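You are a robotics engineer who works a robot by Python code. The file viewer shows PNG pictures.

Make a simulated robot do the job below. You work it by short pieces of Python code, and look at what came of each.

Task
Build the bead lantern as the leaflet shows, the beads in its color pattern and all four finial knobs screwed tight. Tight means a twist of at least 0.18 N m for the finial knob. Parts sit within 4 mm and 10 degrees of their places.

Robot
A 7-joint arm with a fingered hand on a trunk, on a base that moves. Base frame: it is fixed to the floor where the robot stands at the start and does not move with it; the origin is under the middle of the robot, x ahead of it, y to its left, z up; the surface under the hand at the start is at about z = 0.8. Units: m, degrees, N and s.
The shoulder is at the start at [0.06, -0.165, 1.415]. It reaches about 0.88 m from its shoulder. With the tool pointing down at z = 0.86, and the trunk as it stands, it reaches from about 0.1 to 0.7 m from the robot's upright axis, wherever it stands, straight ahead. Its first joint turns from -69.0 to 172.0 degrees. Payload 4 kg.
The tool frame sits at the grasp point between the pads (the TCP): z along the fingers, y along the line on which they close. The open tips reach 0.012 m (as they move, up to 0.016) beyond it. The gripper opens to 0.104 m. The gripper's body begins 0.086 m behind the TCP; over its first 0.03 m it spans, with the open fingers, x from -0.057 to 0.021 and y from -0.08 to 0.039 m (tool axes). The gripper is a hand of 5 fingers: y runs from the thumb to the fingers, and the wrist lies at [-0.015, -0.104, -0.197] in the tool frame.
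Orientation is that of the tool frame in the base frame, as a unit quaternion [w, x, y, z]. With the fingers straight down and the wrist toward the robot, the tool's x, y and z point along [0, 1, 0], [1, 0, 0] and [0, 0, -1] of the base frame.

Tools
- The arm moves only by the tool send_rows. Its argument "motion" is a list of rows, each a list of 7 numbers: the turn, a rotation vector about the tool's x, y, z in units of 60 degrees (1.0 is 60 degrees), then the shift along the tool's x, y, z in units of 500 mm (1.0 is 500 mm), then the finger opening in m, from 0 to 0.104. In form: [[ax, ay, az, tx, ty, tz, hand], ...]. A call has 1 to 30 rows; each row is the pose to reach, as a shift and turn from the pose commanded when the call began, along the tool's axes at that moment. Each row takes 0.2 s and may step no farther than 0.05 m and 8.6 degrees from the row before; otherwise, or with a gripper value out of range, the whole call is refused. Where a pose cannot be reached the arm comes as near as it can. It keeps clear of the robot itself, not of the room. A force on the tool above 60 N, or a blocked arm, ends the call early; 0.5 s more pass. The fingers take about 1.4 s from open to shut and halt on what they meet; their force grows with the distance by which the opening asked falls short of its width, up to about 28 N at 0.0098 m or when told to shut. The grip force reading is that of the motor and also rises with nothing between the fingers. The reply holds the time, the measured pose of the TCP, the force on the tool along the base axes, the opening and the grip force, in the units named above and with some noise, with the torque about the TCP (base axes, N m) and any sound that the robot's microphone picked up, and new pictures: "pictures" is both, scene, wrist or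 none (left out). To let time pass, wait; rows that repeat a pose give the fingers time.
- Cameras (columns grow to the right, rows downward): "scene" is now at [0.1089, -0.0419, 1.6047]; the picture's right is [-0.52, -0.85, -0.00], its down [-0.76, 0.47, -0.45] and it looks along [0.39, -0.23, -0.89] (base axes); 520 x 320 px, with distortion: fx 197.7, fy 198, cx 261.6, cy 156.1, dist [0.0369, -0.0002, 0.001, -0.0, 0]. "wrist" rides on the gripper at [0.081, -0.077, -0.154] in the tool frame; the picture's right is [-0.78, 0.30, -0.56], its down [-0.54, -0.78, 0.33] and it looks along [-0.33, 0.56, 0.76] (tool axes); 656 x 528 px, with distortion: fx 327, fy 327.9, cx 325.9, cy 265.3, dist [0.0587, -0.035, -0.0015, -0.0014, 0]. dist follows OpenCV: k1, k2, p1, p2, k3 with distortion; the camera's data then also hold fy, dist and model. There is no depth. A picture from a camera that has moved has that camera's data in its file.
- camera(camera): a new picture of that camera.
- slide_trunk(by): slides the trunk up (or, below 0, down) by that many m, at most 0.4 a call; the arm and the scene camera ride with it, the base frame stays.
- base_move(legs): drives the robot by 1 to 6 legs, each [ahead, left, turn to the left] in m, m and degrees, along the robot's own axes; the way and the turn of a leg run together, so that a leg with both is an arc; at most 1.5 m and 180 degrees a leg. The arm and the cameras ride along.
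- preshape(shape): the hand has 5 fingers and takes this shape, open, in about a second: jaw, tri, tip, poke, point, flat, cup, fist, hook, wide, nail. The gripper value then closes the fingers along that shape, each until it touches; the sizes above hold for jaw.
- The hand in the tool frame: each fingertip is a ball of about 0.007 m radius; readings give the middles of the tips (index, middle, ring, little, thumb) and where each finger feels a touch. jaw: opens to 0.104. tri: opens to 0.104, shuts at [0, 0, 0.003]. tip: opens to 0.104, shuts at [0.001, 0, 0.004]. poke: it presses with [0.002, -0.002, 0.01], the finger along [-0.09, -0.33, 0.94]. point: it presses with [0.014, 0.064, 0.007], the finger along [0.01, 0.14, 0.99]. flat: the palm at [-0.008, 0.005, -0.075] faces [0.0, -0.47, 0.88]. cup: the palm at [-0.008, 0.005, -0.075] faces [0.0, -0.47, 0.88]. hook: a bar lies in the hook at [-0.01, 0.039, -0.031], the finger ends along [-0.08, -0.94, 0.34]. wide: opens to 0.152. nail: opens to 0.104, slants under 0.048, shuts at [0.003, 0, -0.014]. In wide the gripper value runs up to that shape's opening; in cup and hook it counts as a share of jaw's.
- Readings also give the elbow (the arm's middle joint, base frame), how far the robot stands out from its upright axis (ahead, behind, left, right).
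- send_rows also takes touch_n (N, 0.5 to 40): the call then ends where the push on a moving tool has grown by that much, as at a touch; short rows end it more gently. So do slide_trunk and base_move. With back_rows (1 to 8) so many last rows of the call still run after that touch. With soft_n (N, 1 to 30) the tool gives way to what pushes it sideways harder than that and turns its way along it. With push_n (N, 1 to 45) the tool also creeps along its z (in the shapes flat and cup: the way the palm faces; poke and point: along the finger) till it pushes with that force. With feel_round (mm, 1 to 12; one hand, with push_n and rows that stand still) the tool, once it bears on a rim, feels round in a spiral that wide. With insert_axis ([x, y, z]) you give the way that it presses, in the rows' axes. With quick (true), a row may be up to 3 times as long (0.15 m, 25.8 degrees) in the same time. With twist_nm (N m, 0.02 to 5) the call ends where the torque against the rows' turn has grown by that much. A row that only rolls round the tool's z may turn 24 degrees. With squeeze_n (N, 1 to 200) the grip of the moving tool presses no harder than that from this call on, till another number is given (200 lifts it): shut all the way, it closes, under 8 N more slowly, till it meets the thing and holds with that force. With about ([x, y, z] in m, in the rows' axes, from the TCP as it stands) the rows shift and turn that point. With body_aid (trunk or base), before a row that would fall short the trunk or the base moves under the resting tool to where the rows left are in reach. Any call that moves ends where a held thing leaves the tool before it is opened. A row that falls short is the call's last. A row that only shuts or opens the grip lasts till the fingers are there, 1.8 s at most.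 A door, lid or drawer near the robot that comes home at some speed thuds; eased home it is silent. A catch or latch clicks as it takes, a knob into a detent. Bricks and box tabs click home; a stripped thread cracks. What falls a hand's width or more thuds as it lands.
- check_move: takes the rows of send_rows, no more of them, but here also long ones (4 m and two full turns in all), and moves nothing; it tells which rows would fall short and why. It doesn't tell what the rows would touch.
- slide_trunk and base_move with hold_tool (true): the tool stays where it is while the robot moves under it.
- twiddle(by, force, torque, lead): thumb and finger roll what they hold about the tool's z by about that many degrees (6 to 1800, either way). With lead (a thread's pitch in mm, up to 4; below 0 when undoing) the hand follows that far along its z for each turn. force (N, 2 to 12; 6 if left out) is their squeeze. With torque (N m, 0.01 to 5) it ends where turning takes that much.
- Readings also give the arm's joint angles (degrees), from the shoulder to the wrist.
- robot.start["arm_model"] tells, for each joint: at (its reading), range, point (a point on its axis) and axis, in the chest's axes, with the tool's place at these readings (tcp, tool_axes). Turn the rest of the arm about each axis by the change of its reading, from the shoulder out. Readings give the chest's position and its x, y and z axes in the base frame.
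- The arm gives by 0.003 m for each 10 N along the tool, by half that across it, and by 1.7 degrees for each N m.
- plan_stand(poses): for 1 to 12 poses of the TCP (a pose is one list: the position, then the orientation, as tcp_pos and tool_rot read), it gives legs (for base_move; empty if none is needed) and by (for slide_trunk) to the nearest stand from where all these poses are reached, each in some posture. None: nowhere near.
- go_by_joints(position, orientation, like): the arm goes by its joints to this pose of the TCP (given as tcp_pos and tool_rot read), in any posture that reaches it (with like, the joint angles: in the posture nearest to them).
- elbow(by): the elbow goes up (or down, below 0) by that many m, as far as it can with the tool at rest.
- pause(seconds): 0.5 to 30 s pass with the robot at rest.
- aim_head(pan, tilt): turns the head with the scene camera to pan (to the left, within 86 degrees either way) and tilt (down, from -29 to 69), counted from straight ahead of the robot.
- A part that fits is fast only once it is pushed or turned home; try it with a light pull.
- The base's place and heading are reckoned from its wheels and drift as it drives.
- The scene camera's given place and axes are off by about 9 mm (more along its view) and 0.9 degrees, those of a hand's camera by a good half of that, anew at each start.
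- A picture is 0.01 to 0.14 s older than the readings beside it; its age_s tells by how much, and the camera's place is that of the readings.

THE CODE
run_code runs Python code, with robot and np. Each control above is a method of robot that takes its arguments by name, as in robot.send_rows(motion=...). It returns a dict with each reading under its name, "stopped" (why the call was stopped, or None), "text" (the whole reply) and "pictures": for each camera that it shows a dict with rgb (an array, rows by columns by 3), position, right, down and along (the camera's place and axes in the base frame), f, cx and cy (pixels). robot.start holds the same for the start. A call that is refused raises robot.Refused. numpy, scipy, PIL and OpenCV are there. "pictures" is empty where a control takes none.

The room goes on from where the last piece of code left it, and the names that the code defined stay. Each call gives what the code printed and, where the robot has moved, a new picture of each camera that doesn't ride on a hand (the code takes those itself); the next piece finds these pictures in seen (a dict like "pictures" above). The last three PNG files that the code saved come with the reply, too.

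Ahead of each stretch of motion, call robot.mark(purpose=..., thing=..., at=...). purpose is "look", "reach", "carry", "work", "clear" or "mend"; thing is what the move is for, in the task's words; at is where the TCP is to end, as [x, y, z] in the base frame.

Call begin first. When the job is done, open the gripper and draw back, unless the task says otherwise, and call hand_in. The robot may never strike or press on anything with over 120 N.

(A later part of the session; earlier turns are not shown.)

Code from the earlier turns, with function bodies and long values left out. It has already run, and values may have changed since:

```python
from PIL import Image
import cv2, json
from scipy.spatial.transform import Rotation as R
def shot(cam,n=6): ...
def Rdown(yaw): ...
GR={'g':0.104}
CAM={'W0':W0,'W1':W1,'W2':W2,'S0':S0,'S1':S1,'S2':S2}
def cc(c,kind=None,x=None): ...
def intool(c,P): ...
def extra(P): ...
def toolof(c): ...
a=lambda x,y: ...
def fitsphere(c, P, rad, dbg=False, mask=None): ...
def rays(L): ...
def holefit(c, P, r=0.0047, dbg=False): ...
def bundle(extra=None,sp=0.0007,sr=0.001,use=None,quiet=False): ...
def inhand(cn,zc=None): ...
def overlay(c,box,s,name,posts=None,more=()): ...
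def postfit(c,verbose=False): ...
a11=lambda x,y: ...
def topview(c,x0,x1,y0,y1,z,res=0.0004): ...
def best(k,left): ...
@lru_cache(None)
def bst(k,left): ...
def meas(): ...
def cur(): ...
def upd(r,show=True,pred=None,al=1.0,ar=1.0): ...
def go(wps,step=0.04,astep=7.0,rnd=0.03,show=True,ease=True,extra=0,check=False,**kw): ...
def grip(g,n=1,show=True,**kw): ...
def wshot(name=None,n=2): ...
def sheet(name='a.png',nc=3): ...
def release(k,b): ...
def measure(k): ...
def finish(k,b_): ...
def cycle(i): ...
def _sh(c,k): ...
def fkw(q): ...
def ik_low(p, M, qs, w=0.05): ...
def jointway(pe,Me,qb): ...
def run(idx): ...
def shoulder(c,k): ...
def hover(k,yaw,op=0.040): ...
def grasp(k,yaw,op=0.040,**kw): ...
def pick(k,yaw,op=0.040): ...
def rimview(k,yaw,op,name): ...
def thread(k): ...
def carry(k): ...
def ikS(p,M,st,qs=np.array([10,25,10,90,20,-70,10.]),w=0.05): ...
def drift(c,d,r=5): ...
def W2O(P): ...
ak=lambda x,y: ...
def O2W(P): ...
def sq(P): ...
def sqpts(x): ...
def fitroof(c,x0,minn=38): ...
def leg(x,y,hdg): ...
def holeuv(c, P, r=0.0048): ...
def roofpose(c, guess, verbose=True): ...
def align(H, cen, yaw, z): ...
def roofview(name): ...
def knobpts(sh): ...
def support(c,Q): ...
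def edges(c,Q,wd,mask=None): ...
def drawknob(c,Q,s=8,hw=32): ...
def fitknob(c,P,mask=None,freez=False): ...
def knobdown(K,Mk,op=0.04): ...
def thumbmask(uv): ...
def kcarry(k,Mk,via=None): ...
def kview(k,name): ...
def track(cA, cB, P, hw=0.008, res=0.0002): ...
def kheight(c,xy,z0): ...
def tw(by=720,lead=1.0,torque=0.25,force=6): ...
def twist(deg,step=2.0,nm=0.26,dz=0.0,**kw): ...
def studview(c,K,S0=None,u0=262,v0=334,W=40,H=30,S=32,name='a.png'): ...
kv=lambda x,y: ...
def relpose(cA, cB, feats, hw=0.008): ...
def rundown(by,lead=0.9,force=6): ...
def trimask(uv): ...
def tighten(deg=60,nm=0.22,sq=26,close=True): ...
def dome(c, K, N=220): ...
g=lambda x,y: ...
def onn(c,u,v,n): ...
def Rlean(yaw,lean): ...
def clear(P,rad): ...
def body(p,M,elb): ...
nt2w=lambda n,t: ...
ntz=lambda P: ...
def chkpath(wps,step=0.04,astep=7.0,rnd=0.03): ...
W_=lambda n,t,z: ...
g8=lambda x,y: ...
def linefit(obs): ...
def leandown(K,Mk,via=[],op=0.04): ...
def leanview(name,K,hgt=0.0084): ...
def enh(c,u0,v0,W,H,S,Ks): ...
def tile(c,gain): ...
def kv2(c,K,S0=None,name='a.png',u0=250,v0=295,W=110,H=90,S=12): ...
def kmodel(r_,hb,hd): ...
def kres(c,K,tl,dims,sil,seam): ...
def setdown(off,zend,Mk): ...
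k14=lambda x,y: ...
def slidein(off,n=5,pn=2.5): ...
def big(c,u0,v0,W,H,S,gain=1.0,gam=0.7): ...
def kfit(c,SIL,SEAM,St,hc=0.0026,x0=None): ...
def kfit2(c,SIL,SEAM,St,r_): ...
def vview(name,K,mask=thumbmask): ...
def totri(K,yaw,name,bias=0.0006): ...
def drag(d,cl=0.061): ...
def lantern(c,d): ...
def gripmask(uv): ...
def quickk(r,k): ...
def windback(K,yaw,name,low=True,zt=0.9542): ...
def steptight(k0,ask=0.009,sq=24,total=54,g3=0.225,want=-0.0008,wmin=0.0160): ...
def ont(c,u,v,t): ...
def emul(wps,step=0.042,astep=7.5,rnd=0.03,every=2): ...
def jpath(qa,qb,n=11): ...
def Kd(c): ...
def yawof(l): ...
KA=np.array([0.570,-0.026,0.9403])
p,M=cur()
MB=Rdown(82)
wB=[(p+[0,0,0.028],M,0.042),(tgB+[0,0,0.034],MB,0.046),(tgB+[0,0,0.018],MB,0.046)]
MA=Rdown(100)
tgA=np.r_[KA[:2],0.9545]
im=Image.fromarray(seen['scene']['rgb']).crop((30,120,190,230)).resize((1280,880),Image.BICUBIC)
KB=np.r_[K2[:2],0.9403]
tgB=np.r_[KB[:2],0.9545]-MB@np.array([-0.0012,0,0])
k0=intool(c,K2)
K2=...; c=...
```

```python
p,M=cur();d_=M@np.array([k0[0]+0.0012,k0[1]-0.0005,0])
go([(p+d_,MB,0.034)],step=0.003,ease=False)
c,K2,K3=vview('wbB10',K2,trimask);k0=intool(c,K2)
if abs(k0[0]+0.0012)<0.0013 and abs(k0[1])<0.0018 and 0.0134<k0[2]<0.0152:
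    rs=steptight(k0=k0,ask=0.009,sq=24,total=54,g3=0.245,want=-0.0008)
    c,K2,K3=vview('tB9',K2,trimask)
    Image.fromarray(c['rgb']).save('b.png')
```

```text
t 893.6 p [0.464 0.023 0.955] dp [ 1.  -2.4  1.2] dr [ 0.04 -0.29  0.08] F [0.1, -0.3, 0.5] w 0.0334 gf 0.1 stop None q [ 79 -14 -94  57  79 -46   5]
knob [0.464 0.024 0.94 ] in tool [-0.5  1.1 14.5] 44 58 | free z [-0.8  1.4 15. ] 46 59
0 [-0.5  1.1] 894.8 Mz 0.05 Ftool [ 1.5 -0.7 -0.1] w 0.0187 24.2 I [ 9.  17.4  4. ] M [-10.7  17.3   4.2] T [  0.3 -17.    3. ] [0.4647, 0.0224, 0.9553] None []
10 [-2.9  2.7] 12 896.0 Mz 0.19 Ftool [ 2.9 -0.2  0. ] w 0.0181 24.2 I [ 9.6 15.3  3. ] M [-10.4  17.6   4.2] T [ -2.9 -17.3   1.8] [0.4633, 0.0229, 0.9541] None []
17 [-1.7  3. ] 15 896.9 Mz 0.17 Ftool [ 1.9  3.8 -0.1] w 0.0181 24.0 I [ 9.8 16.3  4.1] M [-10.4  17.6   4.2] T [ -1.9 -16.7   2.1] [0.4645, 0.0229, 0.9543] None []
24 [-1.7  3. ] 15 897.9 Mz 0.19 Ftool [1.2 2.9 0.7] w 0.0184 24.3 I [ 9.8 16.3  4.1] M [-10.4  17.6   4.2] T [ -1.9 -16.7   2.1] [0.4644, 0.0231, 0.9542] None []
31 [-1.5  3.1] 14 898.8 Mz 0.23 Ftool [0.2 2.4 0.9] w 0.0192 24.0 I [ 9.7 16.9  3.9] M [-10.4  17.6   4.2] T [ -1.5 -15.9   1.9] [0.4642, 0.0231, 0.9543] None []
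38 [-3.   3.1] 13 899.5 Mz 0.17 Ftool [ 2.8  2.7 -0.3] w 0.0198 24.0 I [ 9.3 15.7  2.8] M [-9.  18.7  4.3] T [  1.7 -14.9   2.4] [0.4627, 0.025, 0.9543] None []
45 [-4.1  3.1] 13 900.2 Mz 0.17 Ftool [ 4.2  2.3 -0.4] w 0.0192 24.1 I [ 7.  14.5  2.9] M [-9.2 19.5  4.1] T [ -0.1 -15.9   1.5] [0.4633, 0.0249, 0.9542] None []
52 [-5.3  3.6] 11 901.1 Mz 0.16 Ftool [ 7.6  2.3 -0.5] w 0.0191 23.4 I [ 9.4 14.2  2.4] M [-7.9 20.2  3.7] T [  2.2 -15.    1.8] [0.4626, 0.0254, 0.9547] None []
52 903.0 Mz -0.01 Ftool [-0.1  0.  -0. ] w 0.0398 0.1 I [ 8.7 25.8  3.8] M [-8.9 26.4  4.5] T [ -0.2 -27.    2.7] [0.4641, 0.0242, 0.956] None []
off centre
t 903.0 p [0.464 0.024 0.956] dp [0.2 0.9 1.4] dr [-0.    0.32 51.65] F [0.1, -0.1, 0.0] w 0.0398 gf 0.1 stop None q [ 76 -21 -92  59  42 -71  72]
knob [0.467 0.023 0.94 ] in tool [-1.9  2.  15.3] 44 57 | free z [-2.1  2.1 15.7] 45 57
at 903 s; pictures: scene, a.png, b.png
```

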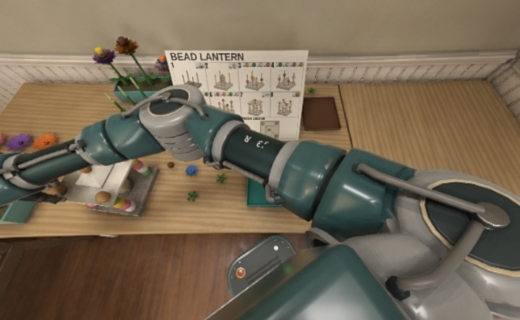

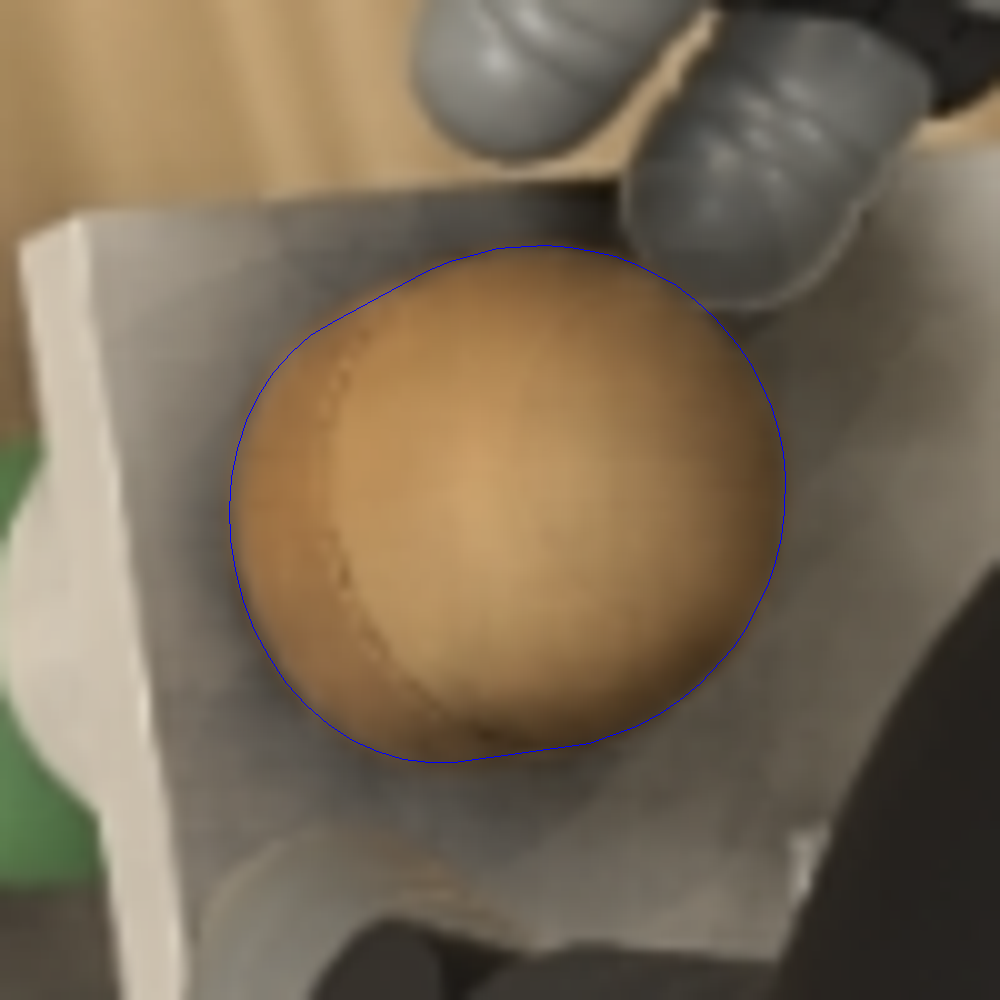

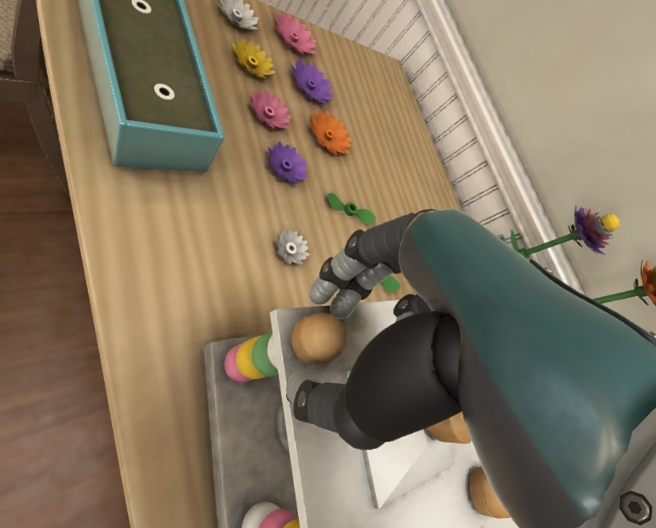

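```python
def enh(rgb,box=(283,305,353,375),s=6,gain=9):
    g=cv2.cvtColor(rgb,cv2.COLOR_RGB2GRAY).astype(np.float32);lg=np.log(g+8);hp=cv2.GaussianBlur(lg,(0,0),0.7)-cv2.GaussianBlur(lg,(0,0),2.5)
    a=np.clip(128+hp*128*gain*3,0,255).astype(np.uint8)[box[1]:box[3],box[0]:box[2]];return cv2.resize(a,None,fx=s,fy=s,interpolation=cv2.INTER_CUBIC)
pics=[CAM['wbB10']['rgb']]+[r_['pictures']['wrist']['rgb'] for r_ in rs if r_['pictures']]+[CAM['tB9']['rgb']]
print(len(pics))
ims=[enh(p_) for p_ in pics]
Image.fromarray(np.vstack([np.hstack(ims[i:i+3]) for i in (0,3,6)])).save('a.png')
ims=[np.array(Image.fromarray(p_).crop((268,275,378,405)).resize((440,520),Image.BICUBIC)) for p_ in pics]
Image.fromarray(np.vstack([np.hstack(ims[i:i+3]) for i in (0,3,6)])).save('b.png')
```

```text
9
at 903 s; pictures: a.png, b.png
```

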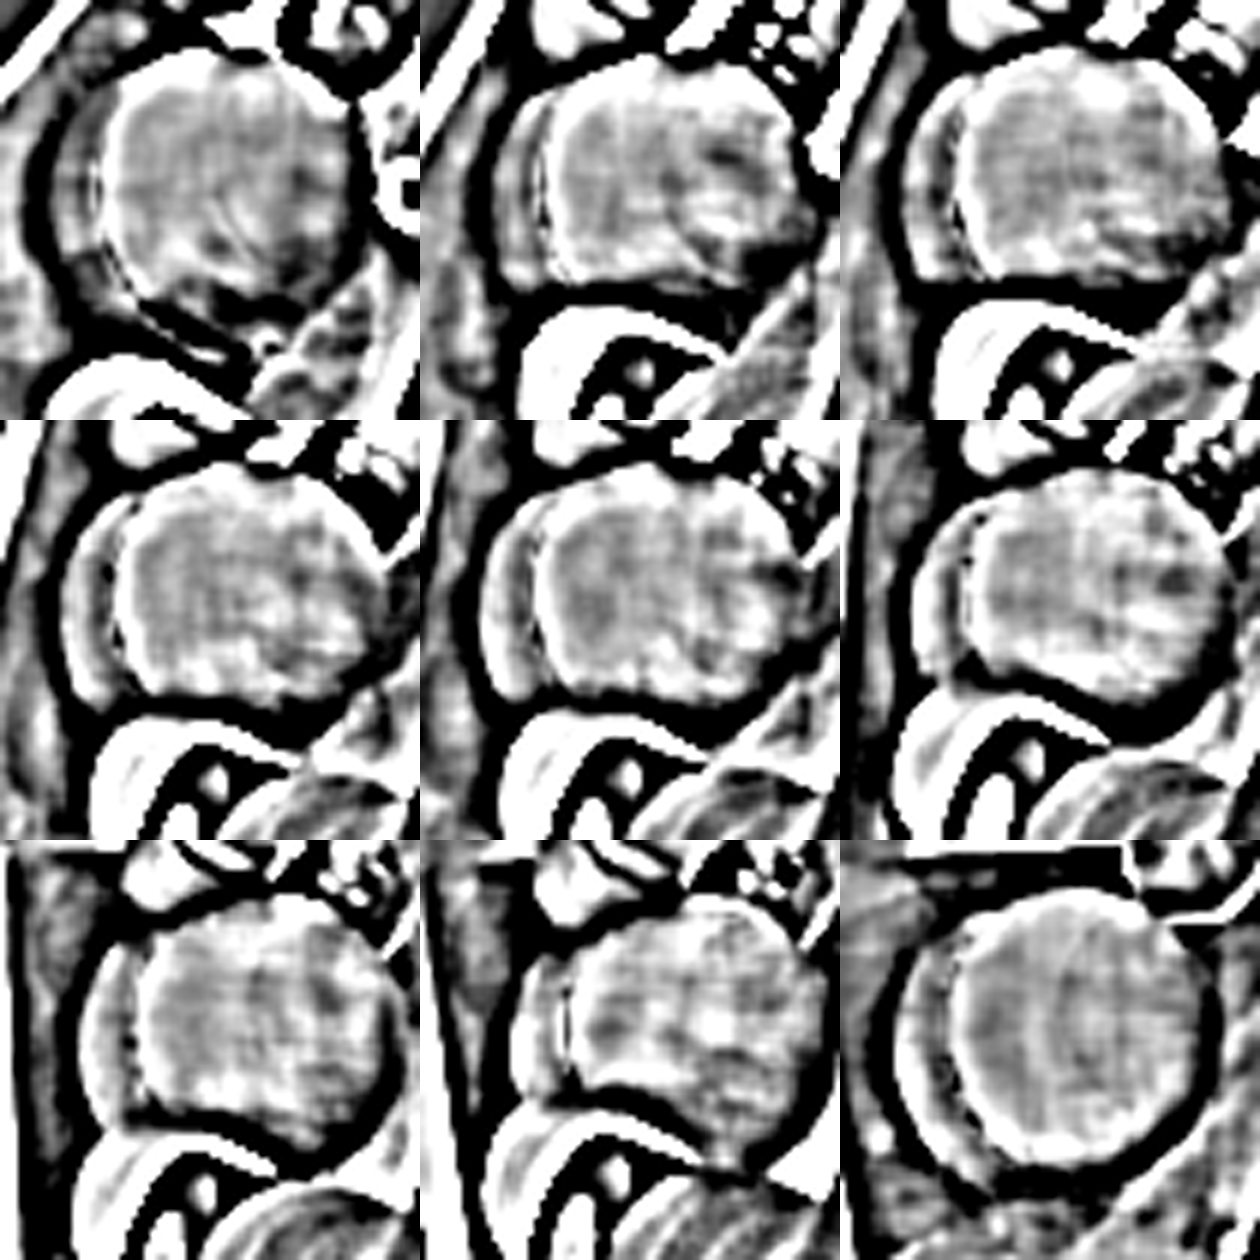

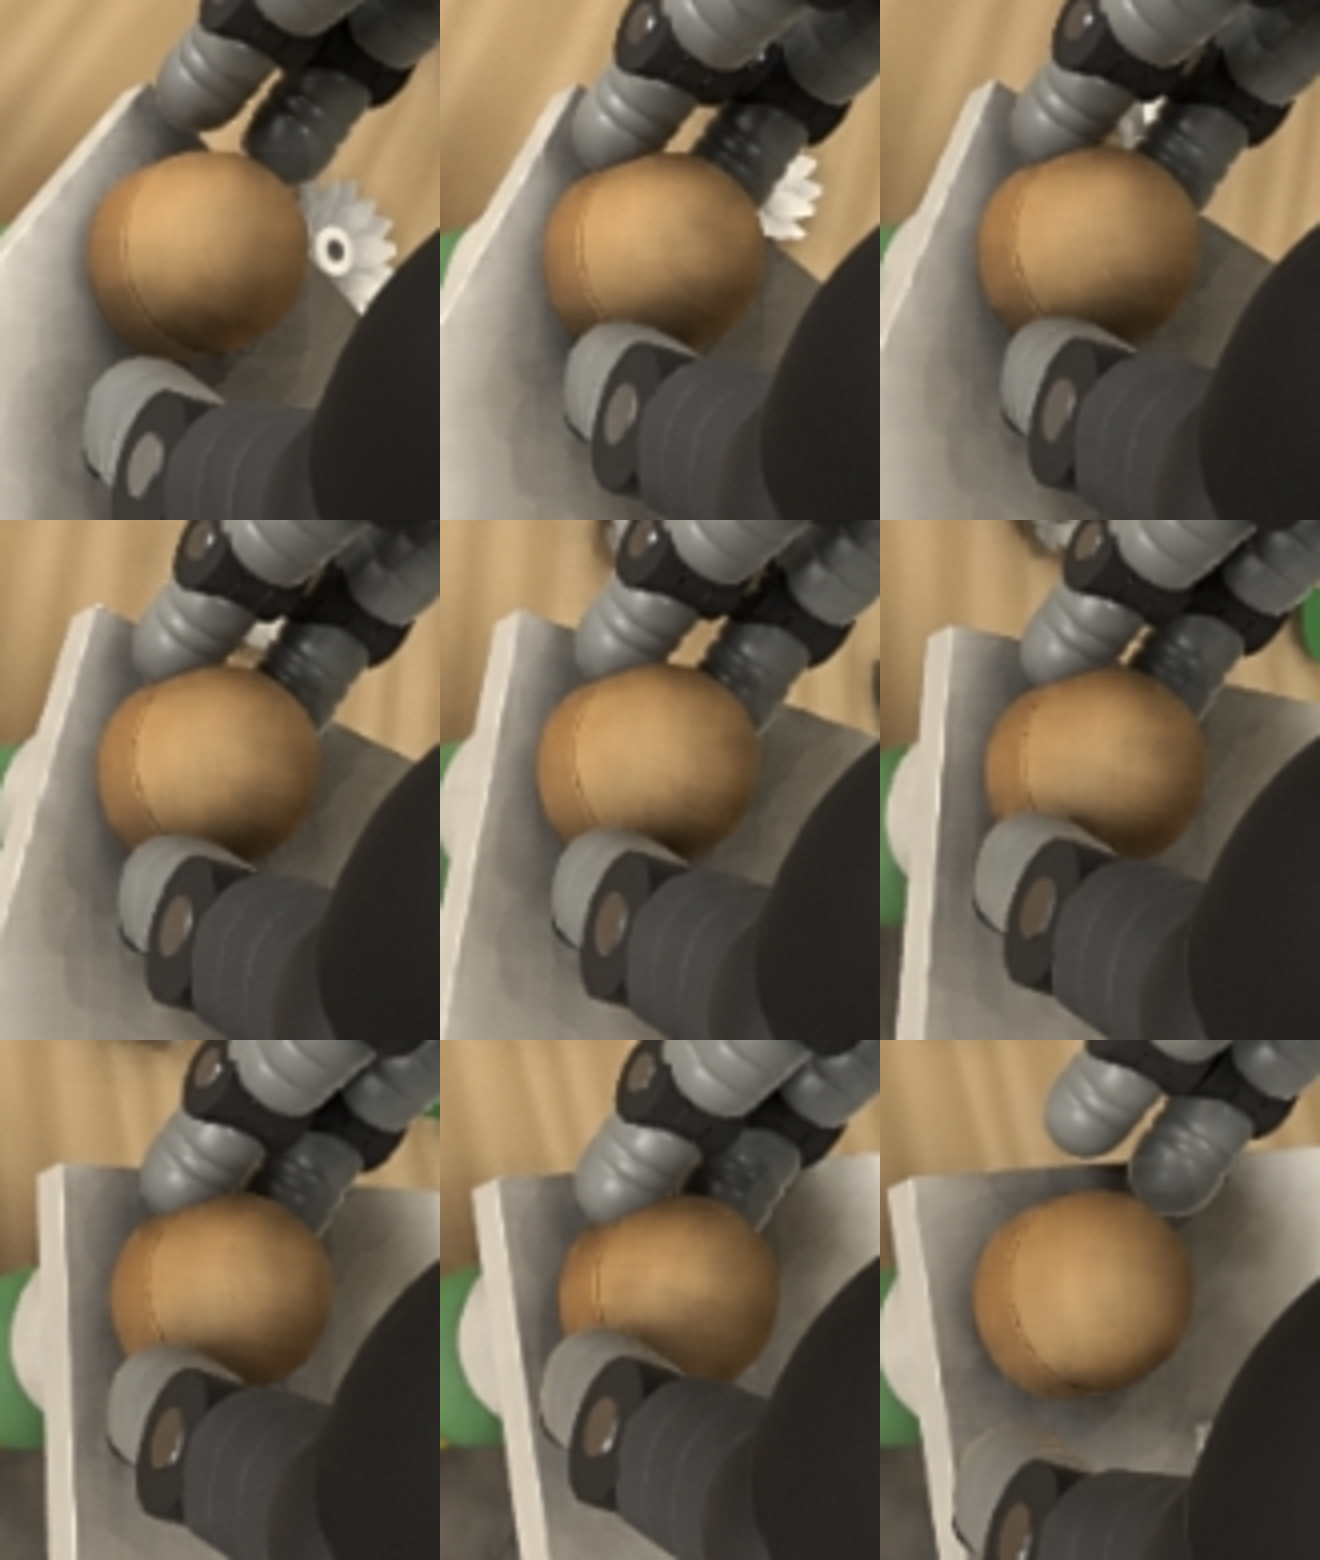

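```python
r_=robot.camera(camera='wrist');print([k for k in r_.keys()])
KB=np.array([0.4648,0.0235,0.9403]);MB=Rdown(82);tgB=np.r_[KB[:2],0.9543]-MB@np.array([-0.0008,-0.0008,0])
robot.mark(purpose='reach',thing='finial knob',at=[float(v) for v in tgB])
go([(tgB,MB,0.038)],astep=8,rnd=0.001,check=True)
c,K2,K3=vview('wbB11',KB,trimask);k0=intool(c,K2)
```

```text
['stopped', 'text', 'taken', 'pictures']
t 905.1 p [0.465 0.024 0.954] dp [ 2.5 -2.2 -1. ] dr [-0.02 -0.15  0.48] F [-0.8, 0.1, -1.2] w 0.0398 gf 0.0 stop None q [ 74 -14 -87  56  71 -50   3]
knob [0.465 0.025 0.94 ] in tool [-0.2  1.  13.7] 42 58 | free z [-0.2  1.  13.7] 44 58
at 905 s; pictures: scene, a.png
```

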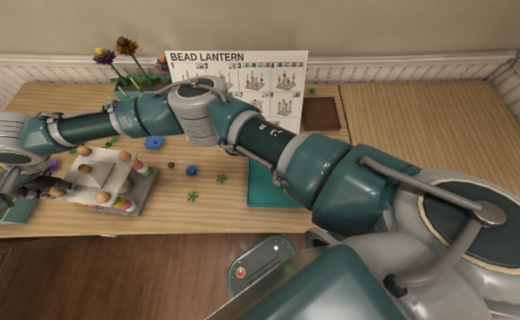

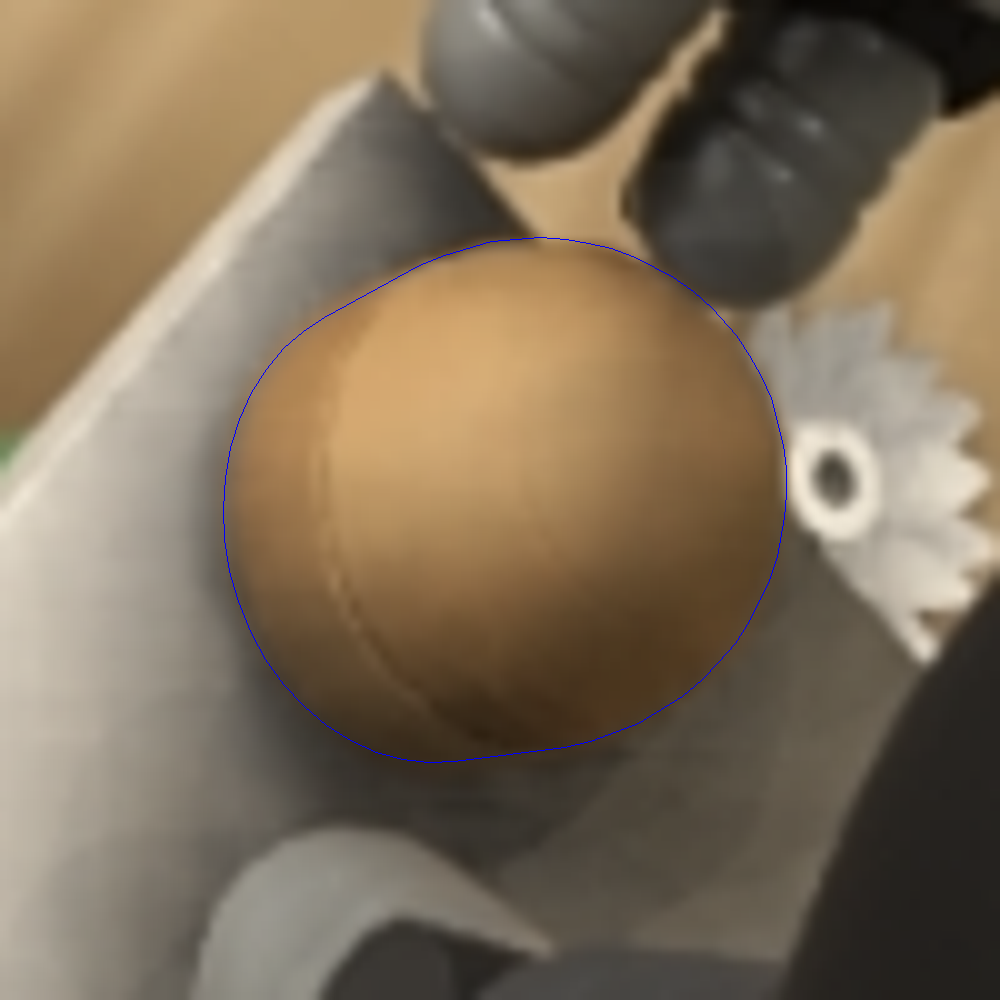

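```python
def steptight2(k0,pre,ask=0.0082,sq=27,total=45,g3=0.235,want=-0.0012):
    p,M=cur();robot.mark(purpose='work',thing='finial knob',at=[float(v) for v in p]);s_=[float(v/0.5) for v in pre]
    r=robot.send_rows(motion=[[0,0,0,*s_,0.032],[0,0,0,*s_,ask]],squeeze_n=sq,pictures='wrist');GR['g']=ask;rs=[r];f0=np.array(r['fingertips']);why='range used';ms=[];done=0;k=np.array(k0,float)-pre
    k2,nn=quickk(r,k);k=k2 if nn>=8 else k;info=[(0,np.round(k[:2]*1000,1),nn,0)];sh=np.zeros(2)
    if r['grip_width']<0.016: why='soft grip';total=0
    while done<total-2:
        a_=min(10 if not ms else 6,total-done);n=max(2,int(np.ceil(a_/4)))
        r=robot.send_rows(motion=[[0,0,float(a_*(j+1)/n/60),float(sh[0]*(j+1)/n/0.5),float(sh[1]*(j+1)/n/0.5),0,ask] for j in range(n)],pictures='wrist');rs.append(r);done+=a_
        f=np.array(r['fingertips'])-f0;q_=r['tool_rot'];Ft=R.from_quat(q_[1:]+q_[:1]).as_matrix().T@r['ft_force']
        k2,nn=quickk(r,k)
        if nn>=8: k=k2
        ms.append(r['moment'][2]+k[0]*Ft[1]-k[1]*Ft[0]);info.append((done,np.round(k[:2]*1000,1),nn,round(ms[-1],3)))
        if r['stopped']: why='stopped';break
        if ms[-1]>=g3+0.075 or (len(ms)>=2 and np.mean(ms[-2:])>=g3+0.02) or (len(ms)>=3 and np.mean(ms[-3:])>=g3): why='twist';break
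        if r['fingertips'][4][0]-k[0]>0.0042 or f[4,0]<-0.0075 or abs(f[0,0])>0.0045 or r['grip_width']<0.014: why='slip';break
        if np.hypot(*Ft[:2])>8 or abs(k[0]-want/2)>0.0040: why='off centre';break
        e_=k[0]-want
        sh=np.array([min(0.0018,e_-0.0002) if e_>0.0002 else max(-0.001,0.7*(e_+0.0012)) if e_<-0.0012 else 0,np.clip(np.sign(Ft[1])*max(0,abs(Ft[1])-1.5)*0.0003,-0.0007,0.0007)])
    r2=robot.send_rows(motion=[[0,0,0,0,0,0,0.038]]);GR['g']=0.038;rs.append(r2);info.append(info[-1][:1])
    for a_,r in zip(info,rs):
        f=np.array(r['fingertips'])*1000;q_=r['tool_rot'];Ft=R.from_quat(q_[1:]+q_[:1]).as_matrix().T@r['ft_force']
        print(*a_,r['clock'],'Mz',r['moment'][2],'Ftool',Ft.round(1),'w',r['grip_width'],r['gripper_force'],'I',f[0],'M',f[1],'T',f[4],r['tcp_pos'],r['stopped'],[l for l in r['text'].split('\n') if 'sound' in l or 'heard' in l])
    print(why);upd(r2,al=0.6,ar=1.0);return rs
rs=steptight2(k0,np.array([0.0004,0.0020,-0.0003]))
c,K2,K3=vview('tB10',K2,trimask)
Image.fromarray(c['rgb']).save('b.png')
```

```text
0 [-0.2  1.1] 13 0 906.6 Mz 0.0 Ftool [ 0.3 -2.7 -0.1] w 0.0211 26.6 I [ 9.3 16.6  2.6] M [-10.1  16.1   2.6] T [  0.  -18.1   1.6] [0.4677, 0.0234, 0.9534] None []
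10 [-0.9  1.1] 13 0.072 907.6 Mz 0.07 Ftool [ 0.5 -2.8  0.4] w 0.0196 27.0 I [ 9.6 14.5  2.3] M [-10.1  16.1   2.6] T [ -2.6 -18.    1.7] [0.4652, 0.0226, 0.9547] None []
16 [-1.2  1.2] 13 0.213 908.4 Mz 0.21 Ftool [-0.1 -2.6  0.1] w 0.019 26.4 I [10.6 15.1  2.7] M [-10.1  16.1   2.6] T [ -4.  -17.1   1.8] [0.465, 0.0228, 0.9547] None []
22 [-1.3  1. ] 14 0.254 909.0 Mz 0.25 Ftool [-1.  -2.4 -0.1] w 0.0187 26.8 I [10.6 15.1  2.7] M [-10.1  16.1   2.6] T [ -5.5 -17.3   1.8] [0.4649, 0.0229, 0.9547] None []
28 [-1.1  1.4] 14 0.232 909.7 Mz 0.23 Ftool [-2.1  1.2  0.5] w 0.0187 26.9 I [ 8.4 15.   2.8] M [-10.1  16.1   2.6] T [ -4.2 -16.9   2. ] [0.4649, 0.0227, 0.9548] None []
34 [-0.7  1.3] 15 0.282 910.6 Mz 0.28 Ftool [-2.3  1.2 -0.3] w 0.0188 27.1 I [ 8.2 16.2  3.3] M [-10.1  16.1   2.6] T [ -2.7 -17.    1.9] [0.465, 0.0225, 0.9549] None []
34 912.1 Mz 0.06 Ftool [ 0.1 -0.8 -0.1] w 0.0402 0.1 I [ 8.3 25.3  4.1] M [-9.3 27.4  3.6] T [  0.2 -27.7   2. ] [0.4637, 0.023, 0.955] None []
twist
t 912.1 p [0.465 0.023 0.954] dp [-0.6 -0.2  0.6] dr [ 0.01 -0.52 33.99] F [-0.6, -0.5, 0.1] w 0.0402 gf 0.1 stop None q [ 76 -17 -92  62  47 -61  54]
knob [0.467 0.023 0.94 ] in tool [-1.9  1.4 14. ] 39 56 | free z [-1.7  1.3 13.7] 38 56
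at 912 s; pictures: scene, a.png, b.png
```

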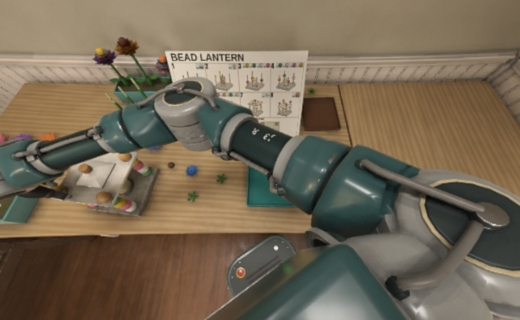

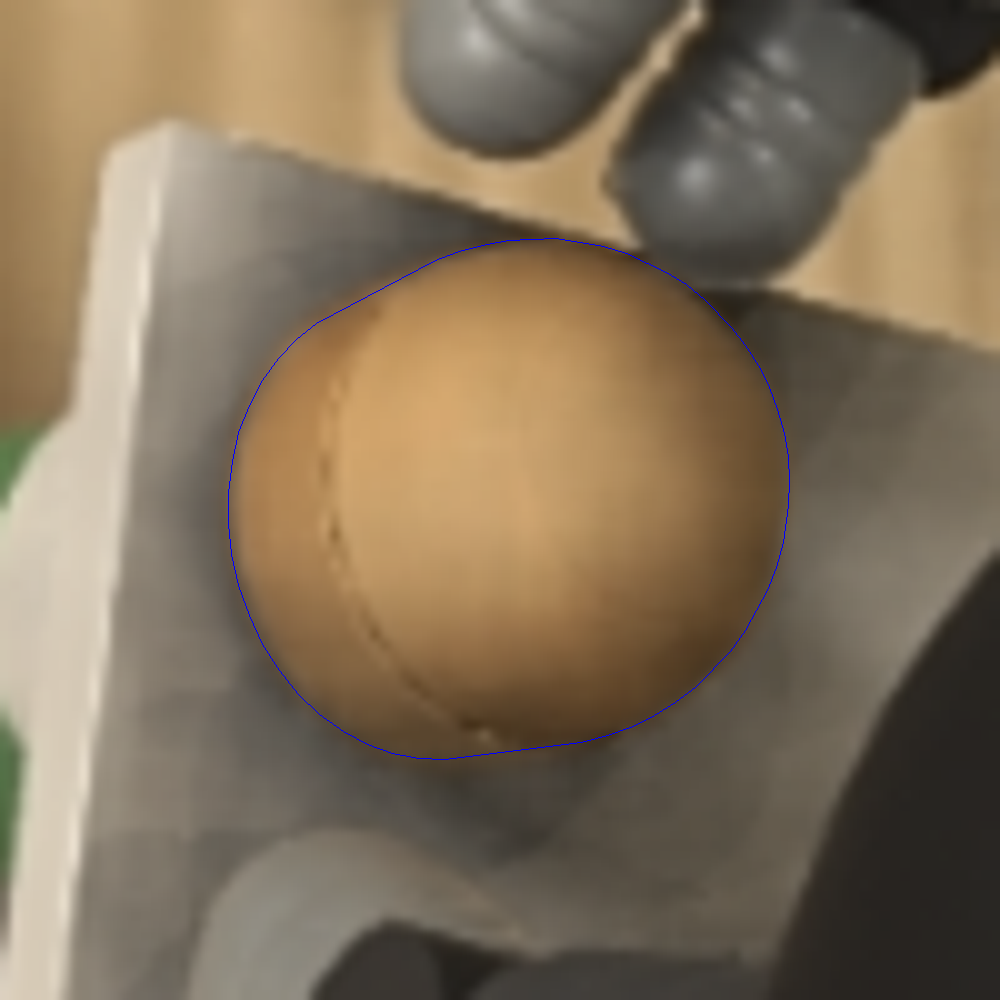

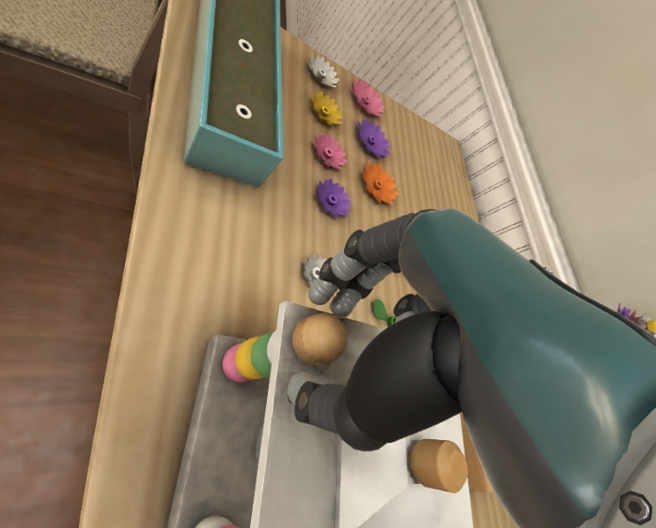

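```python
KA=np.array([0.571,-0.0255,0.9403]);p,M=cur();MA=Rdown(92);tgA=np.r_[KA[:2],0.9545]-MA@np.array([-0.0008,-0.0008,0])
robot.mark(purpose='reach',thing='finial knob',at=[float(v) for v in tgA])
wA=[(p+[0,0,0.030],M,0.042),((p+tgA)/2+[0.004,0.009,0.052],Rdown(70),0.046),(tgA+[0,0,0.040],MA,0.046),(tgA+[0,0,0.018],MA,0.046)]
go(wA,step=0.025,rnd=0.012,check=True)
c,K2,K3=vview('hA9',KA,trimask)
Image.fromarray(c['rgb']).save('b.png')
```

```text
t 914.7 p [ 0.571 -0.025  0.972] dp [ 2.3  0.5 -0.3] dr [-0.05  0.49  0.18] F [0.0, 0.3, 0.8] w 0.0464 gf 0.1 stop None q [ 78 -14 -79  33  95 -57 -39]
knob [ 0.57  -0.027  0.94 ] in tool [ 0.8 -2.8 32.1] 42 60 | free z [ 0.4 -2.3 33.2] 52 60
at 915 s; pictures: scene, a.png, b.png
```

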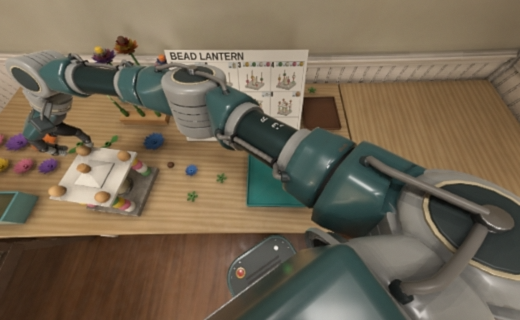

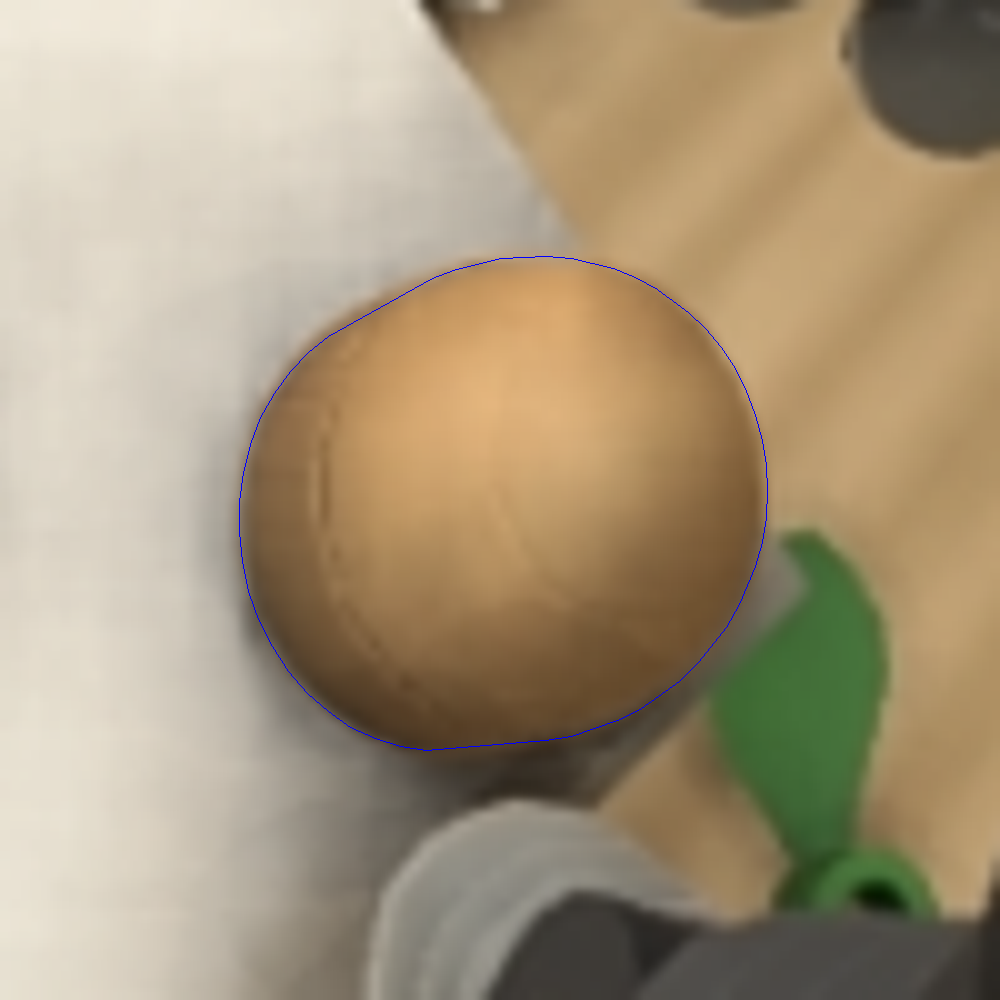

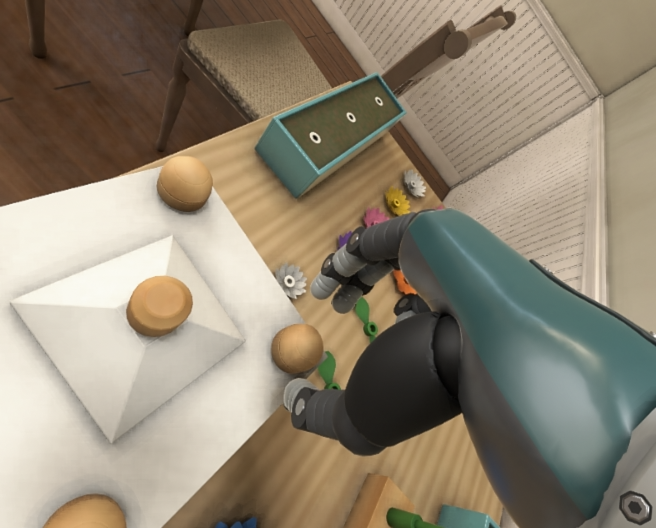

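```python
KA=np.r_[((K2+K3)/2)[:2],0.9403];tgA=np.r_[KA[:2],0.9545]-MA@np.array([-0.0008,-0.0018,0])
go([(tgA+[0,0,0.012],MA,0.042),(tgA,MA,0.038)],step=0.005,rnd=0.002)
c,K2,K3=vview('wbA9',KA,trimask);k0=intool(c,K2)
```

```text
t 916.1 p [ 0.57  -0.026  0.954] dp [ 0.5 -0.6 -0.9] dr [0.08 0.07 0.11] F [-0.7, 0.3, 0.5] w 0.0374 gf 0.1 stop None q [ 76 -14 -80  33  93 -55 -39]
knob [ 0.571 -0.026  0.94 ] in tool [-1.3 -0.9 13.9] 32 56 | free z [-1.5 -0.6 14.4] 38 56
at 916 s; pictures: scene, a.png
```

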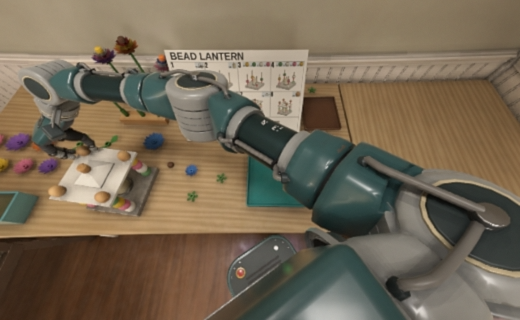

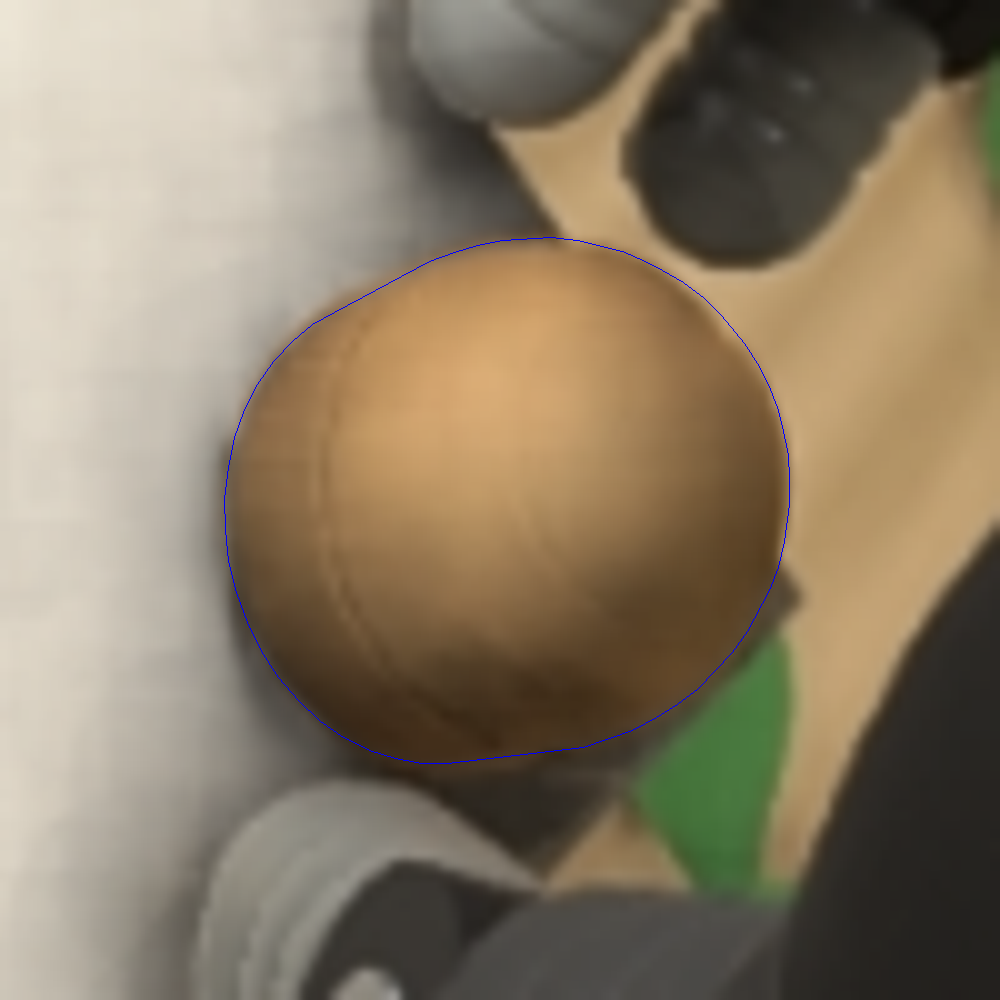

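```python
rs=steptight2(k0,np.array([-0.0003,-0.0003,-0.0002]),total=44)
c,K2,K3=vview('tA9',K2,trimask)
Image.fromarray(c['rgb']).save('b.png')
```

```text
0 [-1.2  1.5] 14 0 917.4 Mz -0.01 Ftool [ 1.2 -2.9 -0.7] w 0.023 27.0 I [ 7.4 16.5  2.8] M [-10.   16.2   1.4] T [  0.8 -17.4   2.4] [0.571, -0.0284, 0.9535] None []
10 [-2.3  1.5] 14 0.115 918.4 Mz 0.11 Ftool [ 1.5 -3.2 -0.7] w 0.0219 26.7 I [ 7.6 15.6  2.6] M [-10.4  17.7   2.6] T [ -2.  -17.1   2.6] [0.5691, -0.0265, 0.954] None []
16 [-2.4  1.7] 14 0.157 919.1 Mz 0.15 Ftool [ 2.3 -4.6 -1.4] w 0.0219 26.9 I [ 7.6 15.6  2.6] M [-9.4 18.2  2.8] T [ -2.6 -17.3   2.2] [0.5689, -0.0264, 0.954] None []
22 [-2.1  1.9] 14 0.222 920.0 Mz 0.22 Ftool [ 1.  -1.6 -0.3] w 0.0217 27.8 I [ 7.6 15.6  2.6] M [-8.8 18.   3.3] T [ -4.4 -16.5   1.8] [0.5691, -0.0264, 0.9541] None []
28 [-1.7  1.9] 14 0.363 920.8 Mz 0.36 Ftool [ 0.2 -2.2 -1.3] w 0.022 27.1 I [ 8.1 15.4  3.4] M [-10.1  16.8   1.9] T [ -3.1 -16.6   2.1] [0.5693, -0.0265, 0.954] None []
28 922.3 Mz 0.01 Ftool [-0.1 -0.6  0.3] w 0.0371 0.1 I [ 8.7 24.4  4.3] M [-9.2 26.5  3.8] T [  0.  -26.8   2.5] [0.5694, -0.0261, 0.9543] None []
twist
t 922.3 p [ 0.57  -0.026  0.954] dp [-0.  -1.1 -0.2] dr [-0.02  0.18 27.94] F [-0.2, -0.6, -0.3] w 0.0371 gf 0.1 stop None q [ 80  -8 -95  52  76 -45  15]
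knob [ 0.571 -0.026  0.94 ] in tool [-1.5  0.9 13.8] 39 58 | free z [-2.   1.4 14.8] 45 58
at 922 s; pictures: scene, a.png, b.png
```

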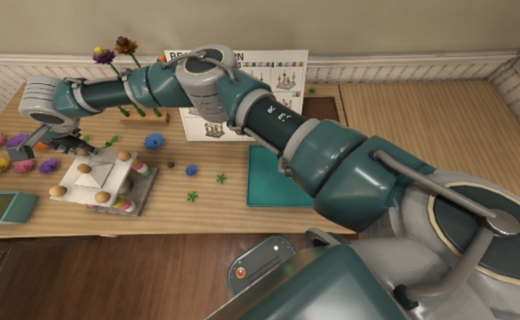

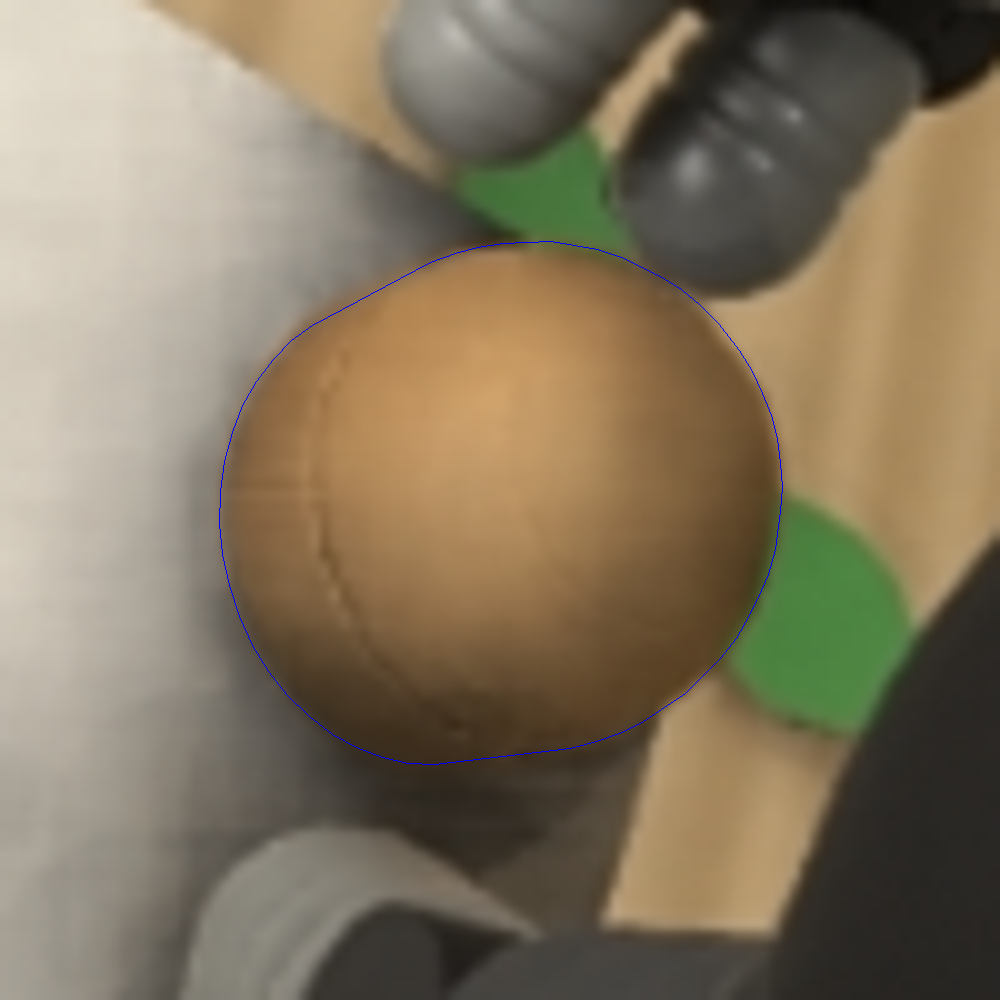

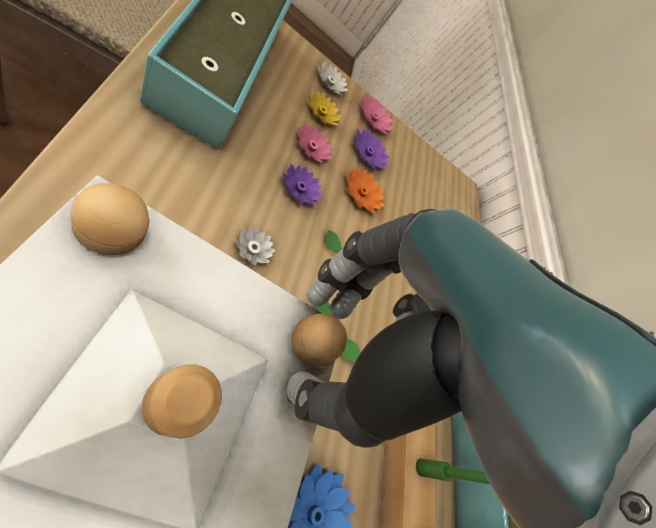

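```python
p,M=cur();end=np.array([0.40,-0.30,1.06])
wE=[(p+[0,0,0.035],M,0.042),(p+[-0.005,-0.01,0.085],M,0.06),(np.array([0.49,-0.16,1.06]),Rdown(64),0.104),(end,Rdown(64),0.104)]
emul(wE,every=3,rnd=0.02)
robot.mark(purpose='clear',thing='bead lantern',at=[float(v) for v in end])
go(wE,step=0.035,rnd=0.02,check=True)
c=cc(wshot('fin',4));Image.fromarray(c['rgb']).crop((190,70,430,270)).resize((1200,1000),Image.BICUBIC).save('a.png')
s=shot('scene',4);Image.fromarray(s['rgb']).resize((1560,960),Image.BICUBIC).save('b.png')
Image.fromarray(robot.start['pictures']['scene']['rgb']).resize((1560,960),Image.BICUBIC).save('c.png')
```

```text
[[  0.549   0.143   1.015   0.253   0.366   0.     86.     -5.    -93.     58.     78.    -50.     18.      0.559  -0.282   1.236]
 [  0.527   0.046   1.053   0.229   0.312   0.     91.     12.    -93.     90.     71.    -55.     34.      0.613  -0.368   1.266]
 [  0.498  -0.069   1.06    0.217   0.288   0.     93.     29.    -93.    117.     66.    -59.     46.      0.637  -0.463   1.274]
 [  0.472  -0.164   1.06    0.222   0.288   0.     93.     43.    -94.    135.     62.    -61.     51.      0.637  -0.544   1.273]]
t 926.1 p [ 0.399 -0.301  1.058] dp [-1.9 -1.4 -2.7] dr [0.05 0.02 0.1 ] F [0.5, -0.1, 0.2] w 0.0981 gf 0.0 stop None q [ 95  41 -95 135  62 -61  52]
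at 932 s; pictures: scene, a.png, b.png, c.png
```

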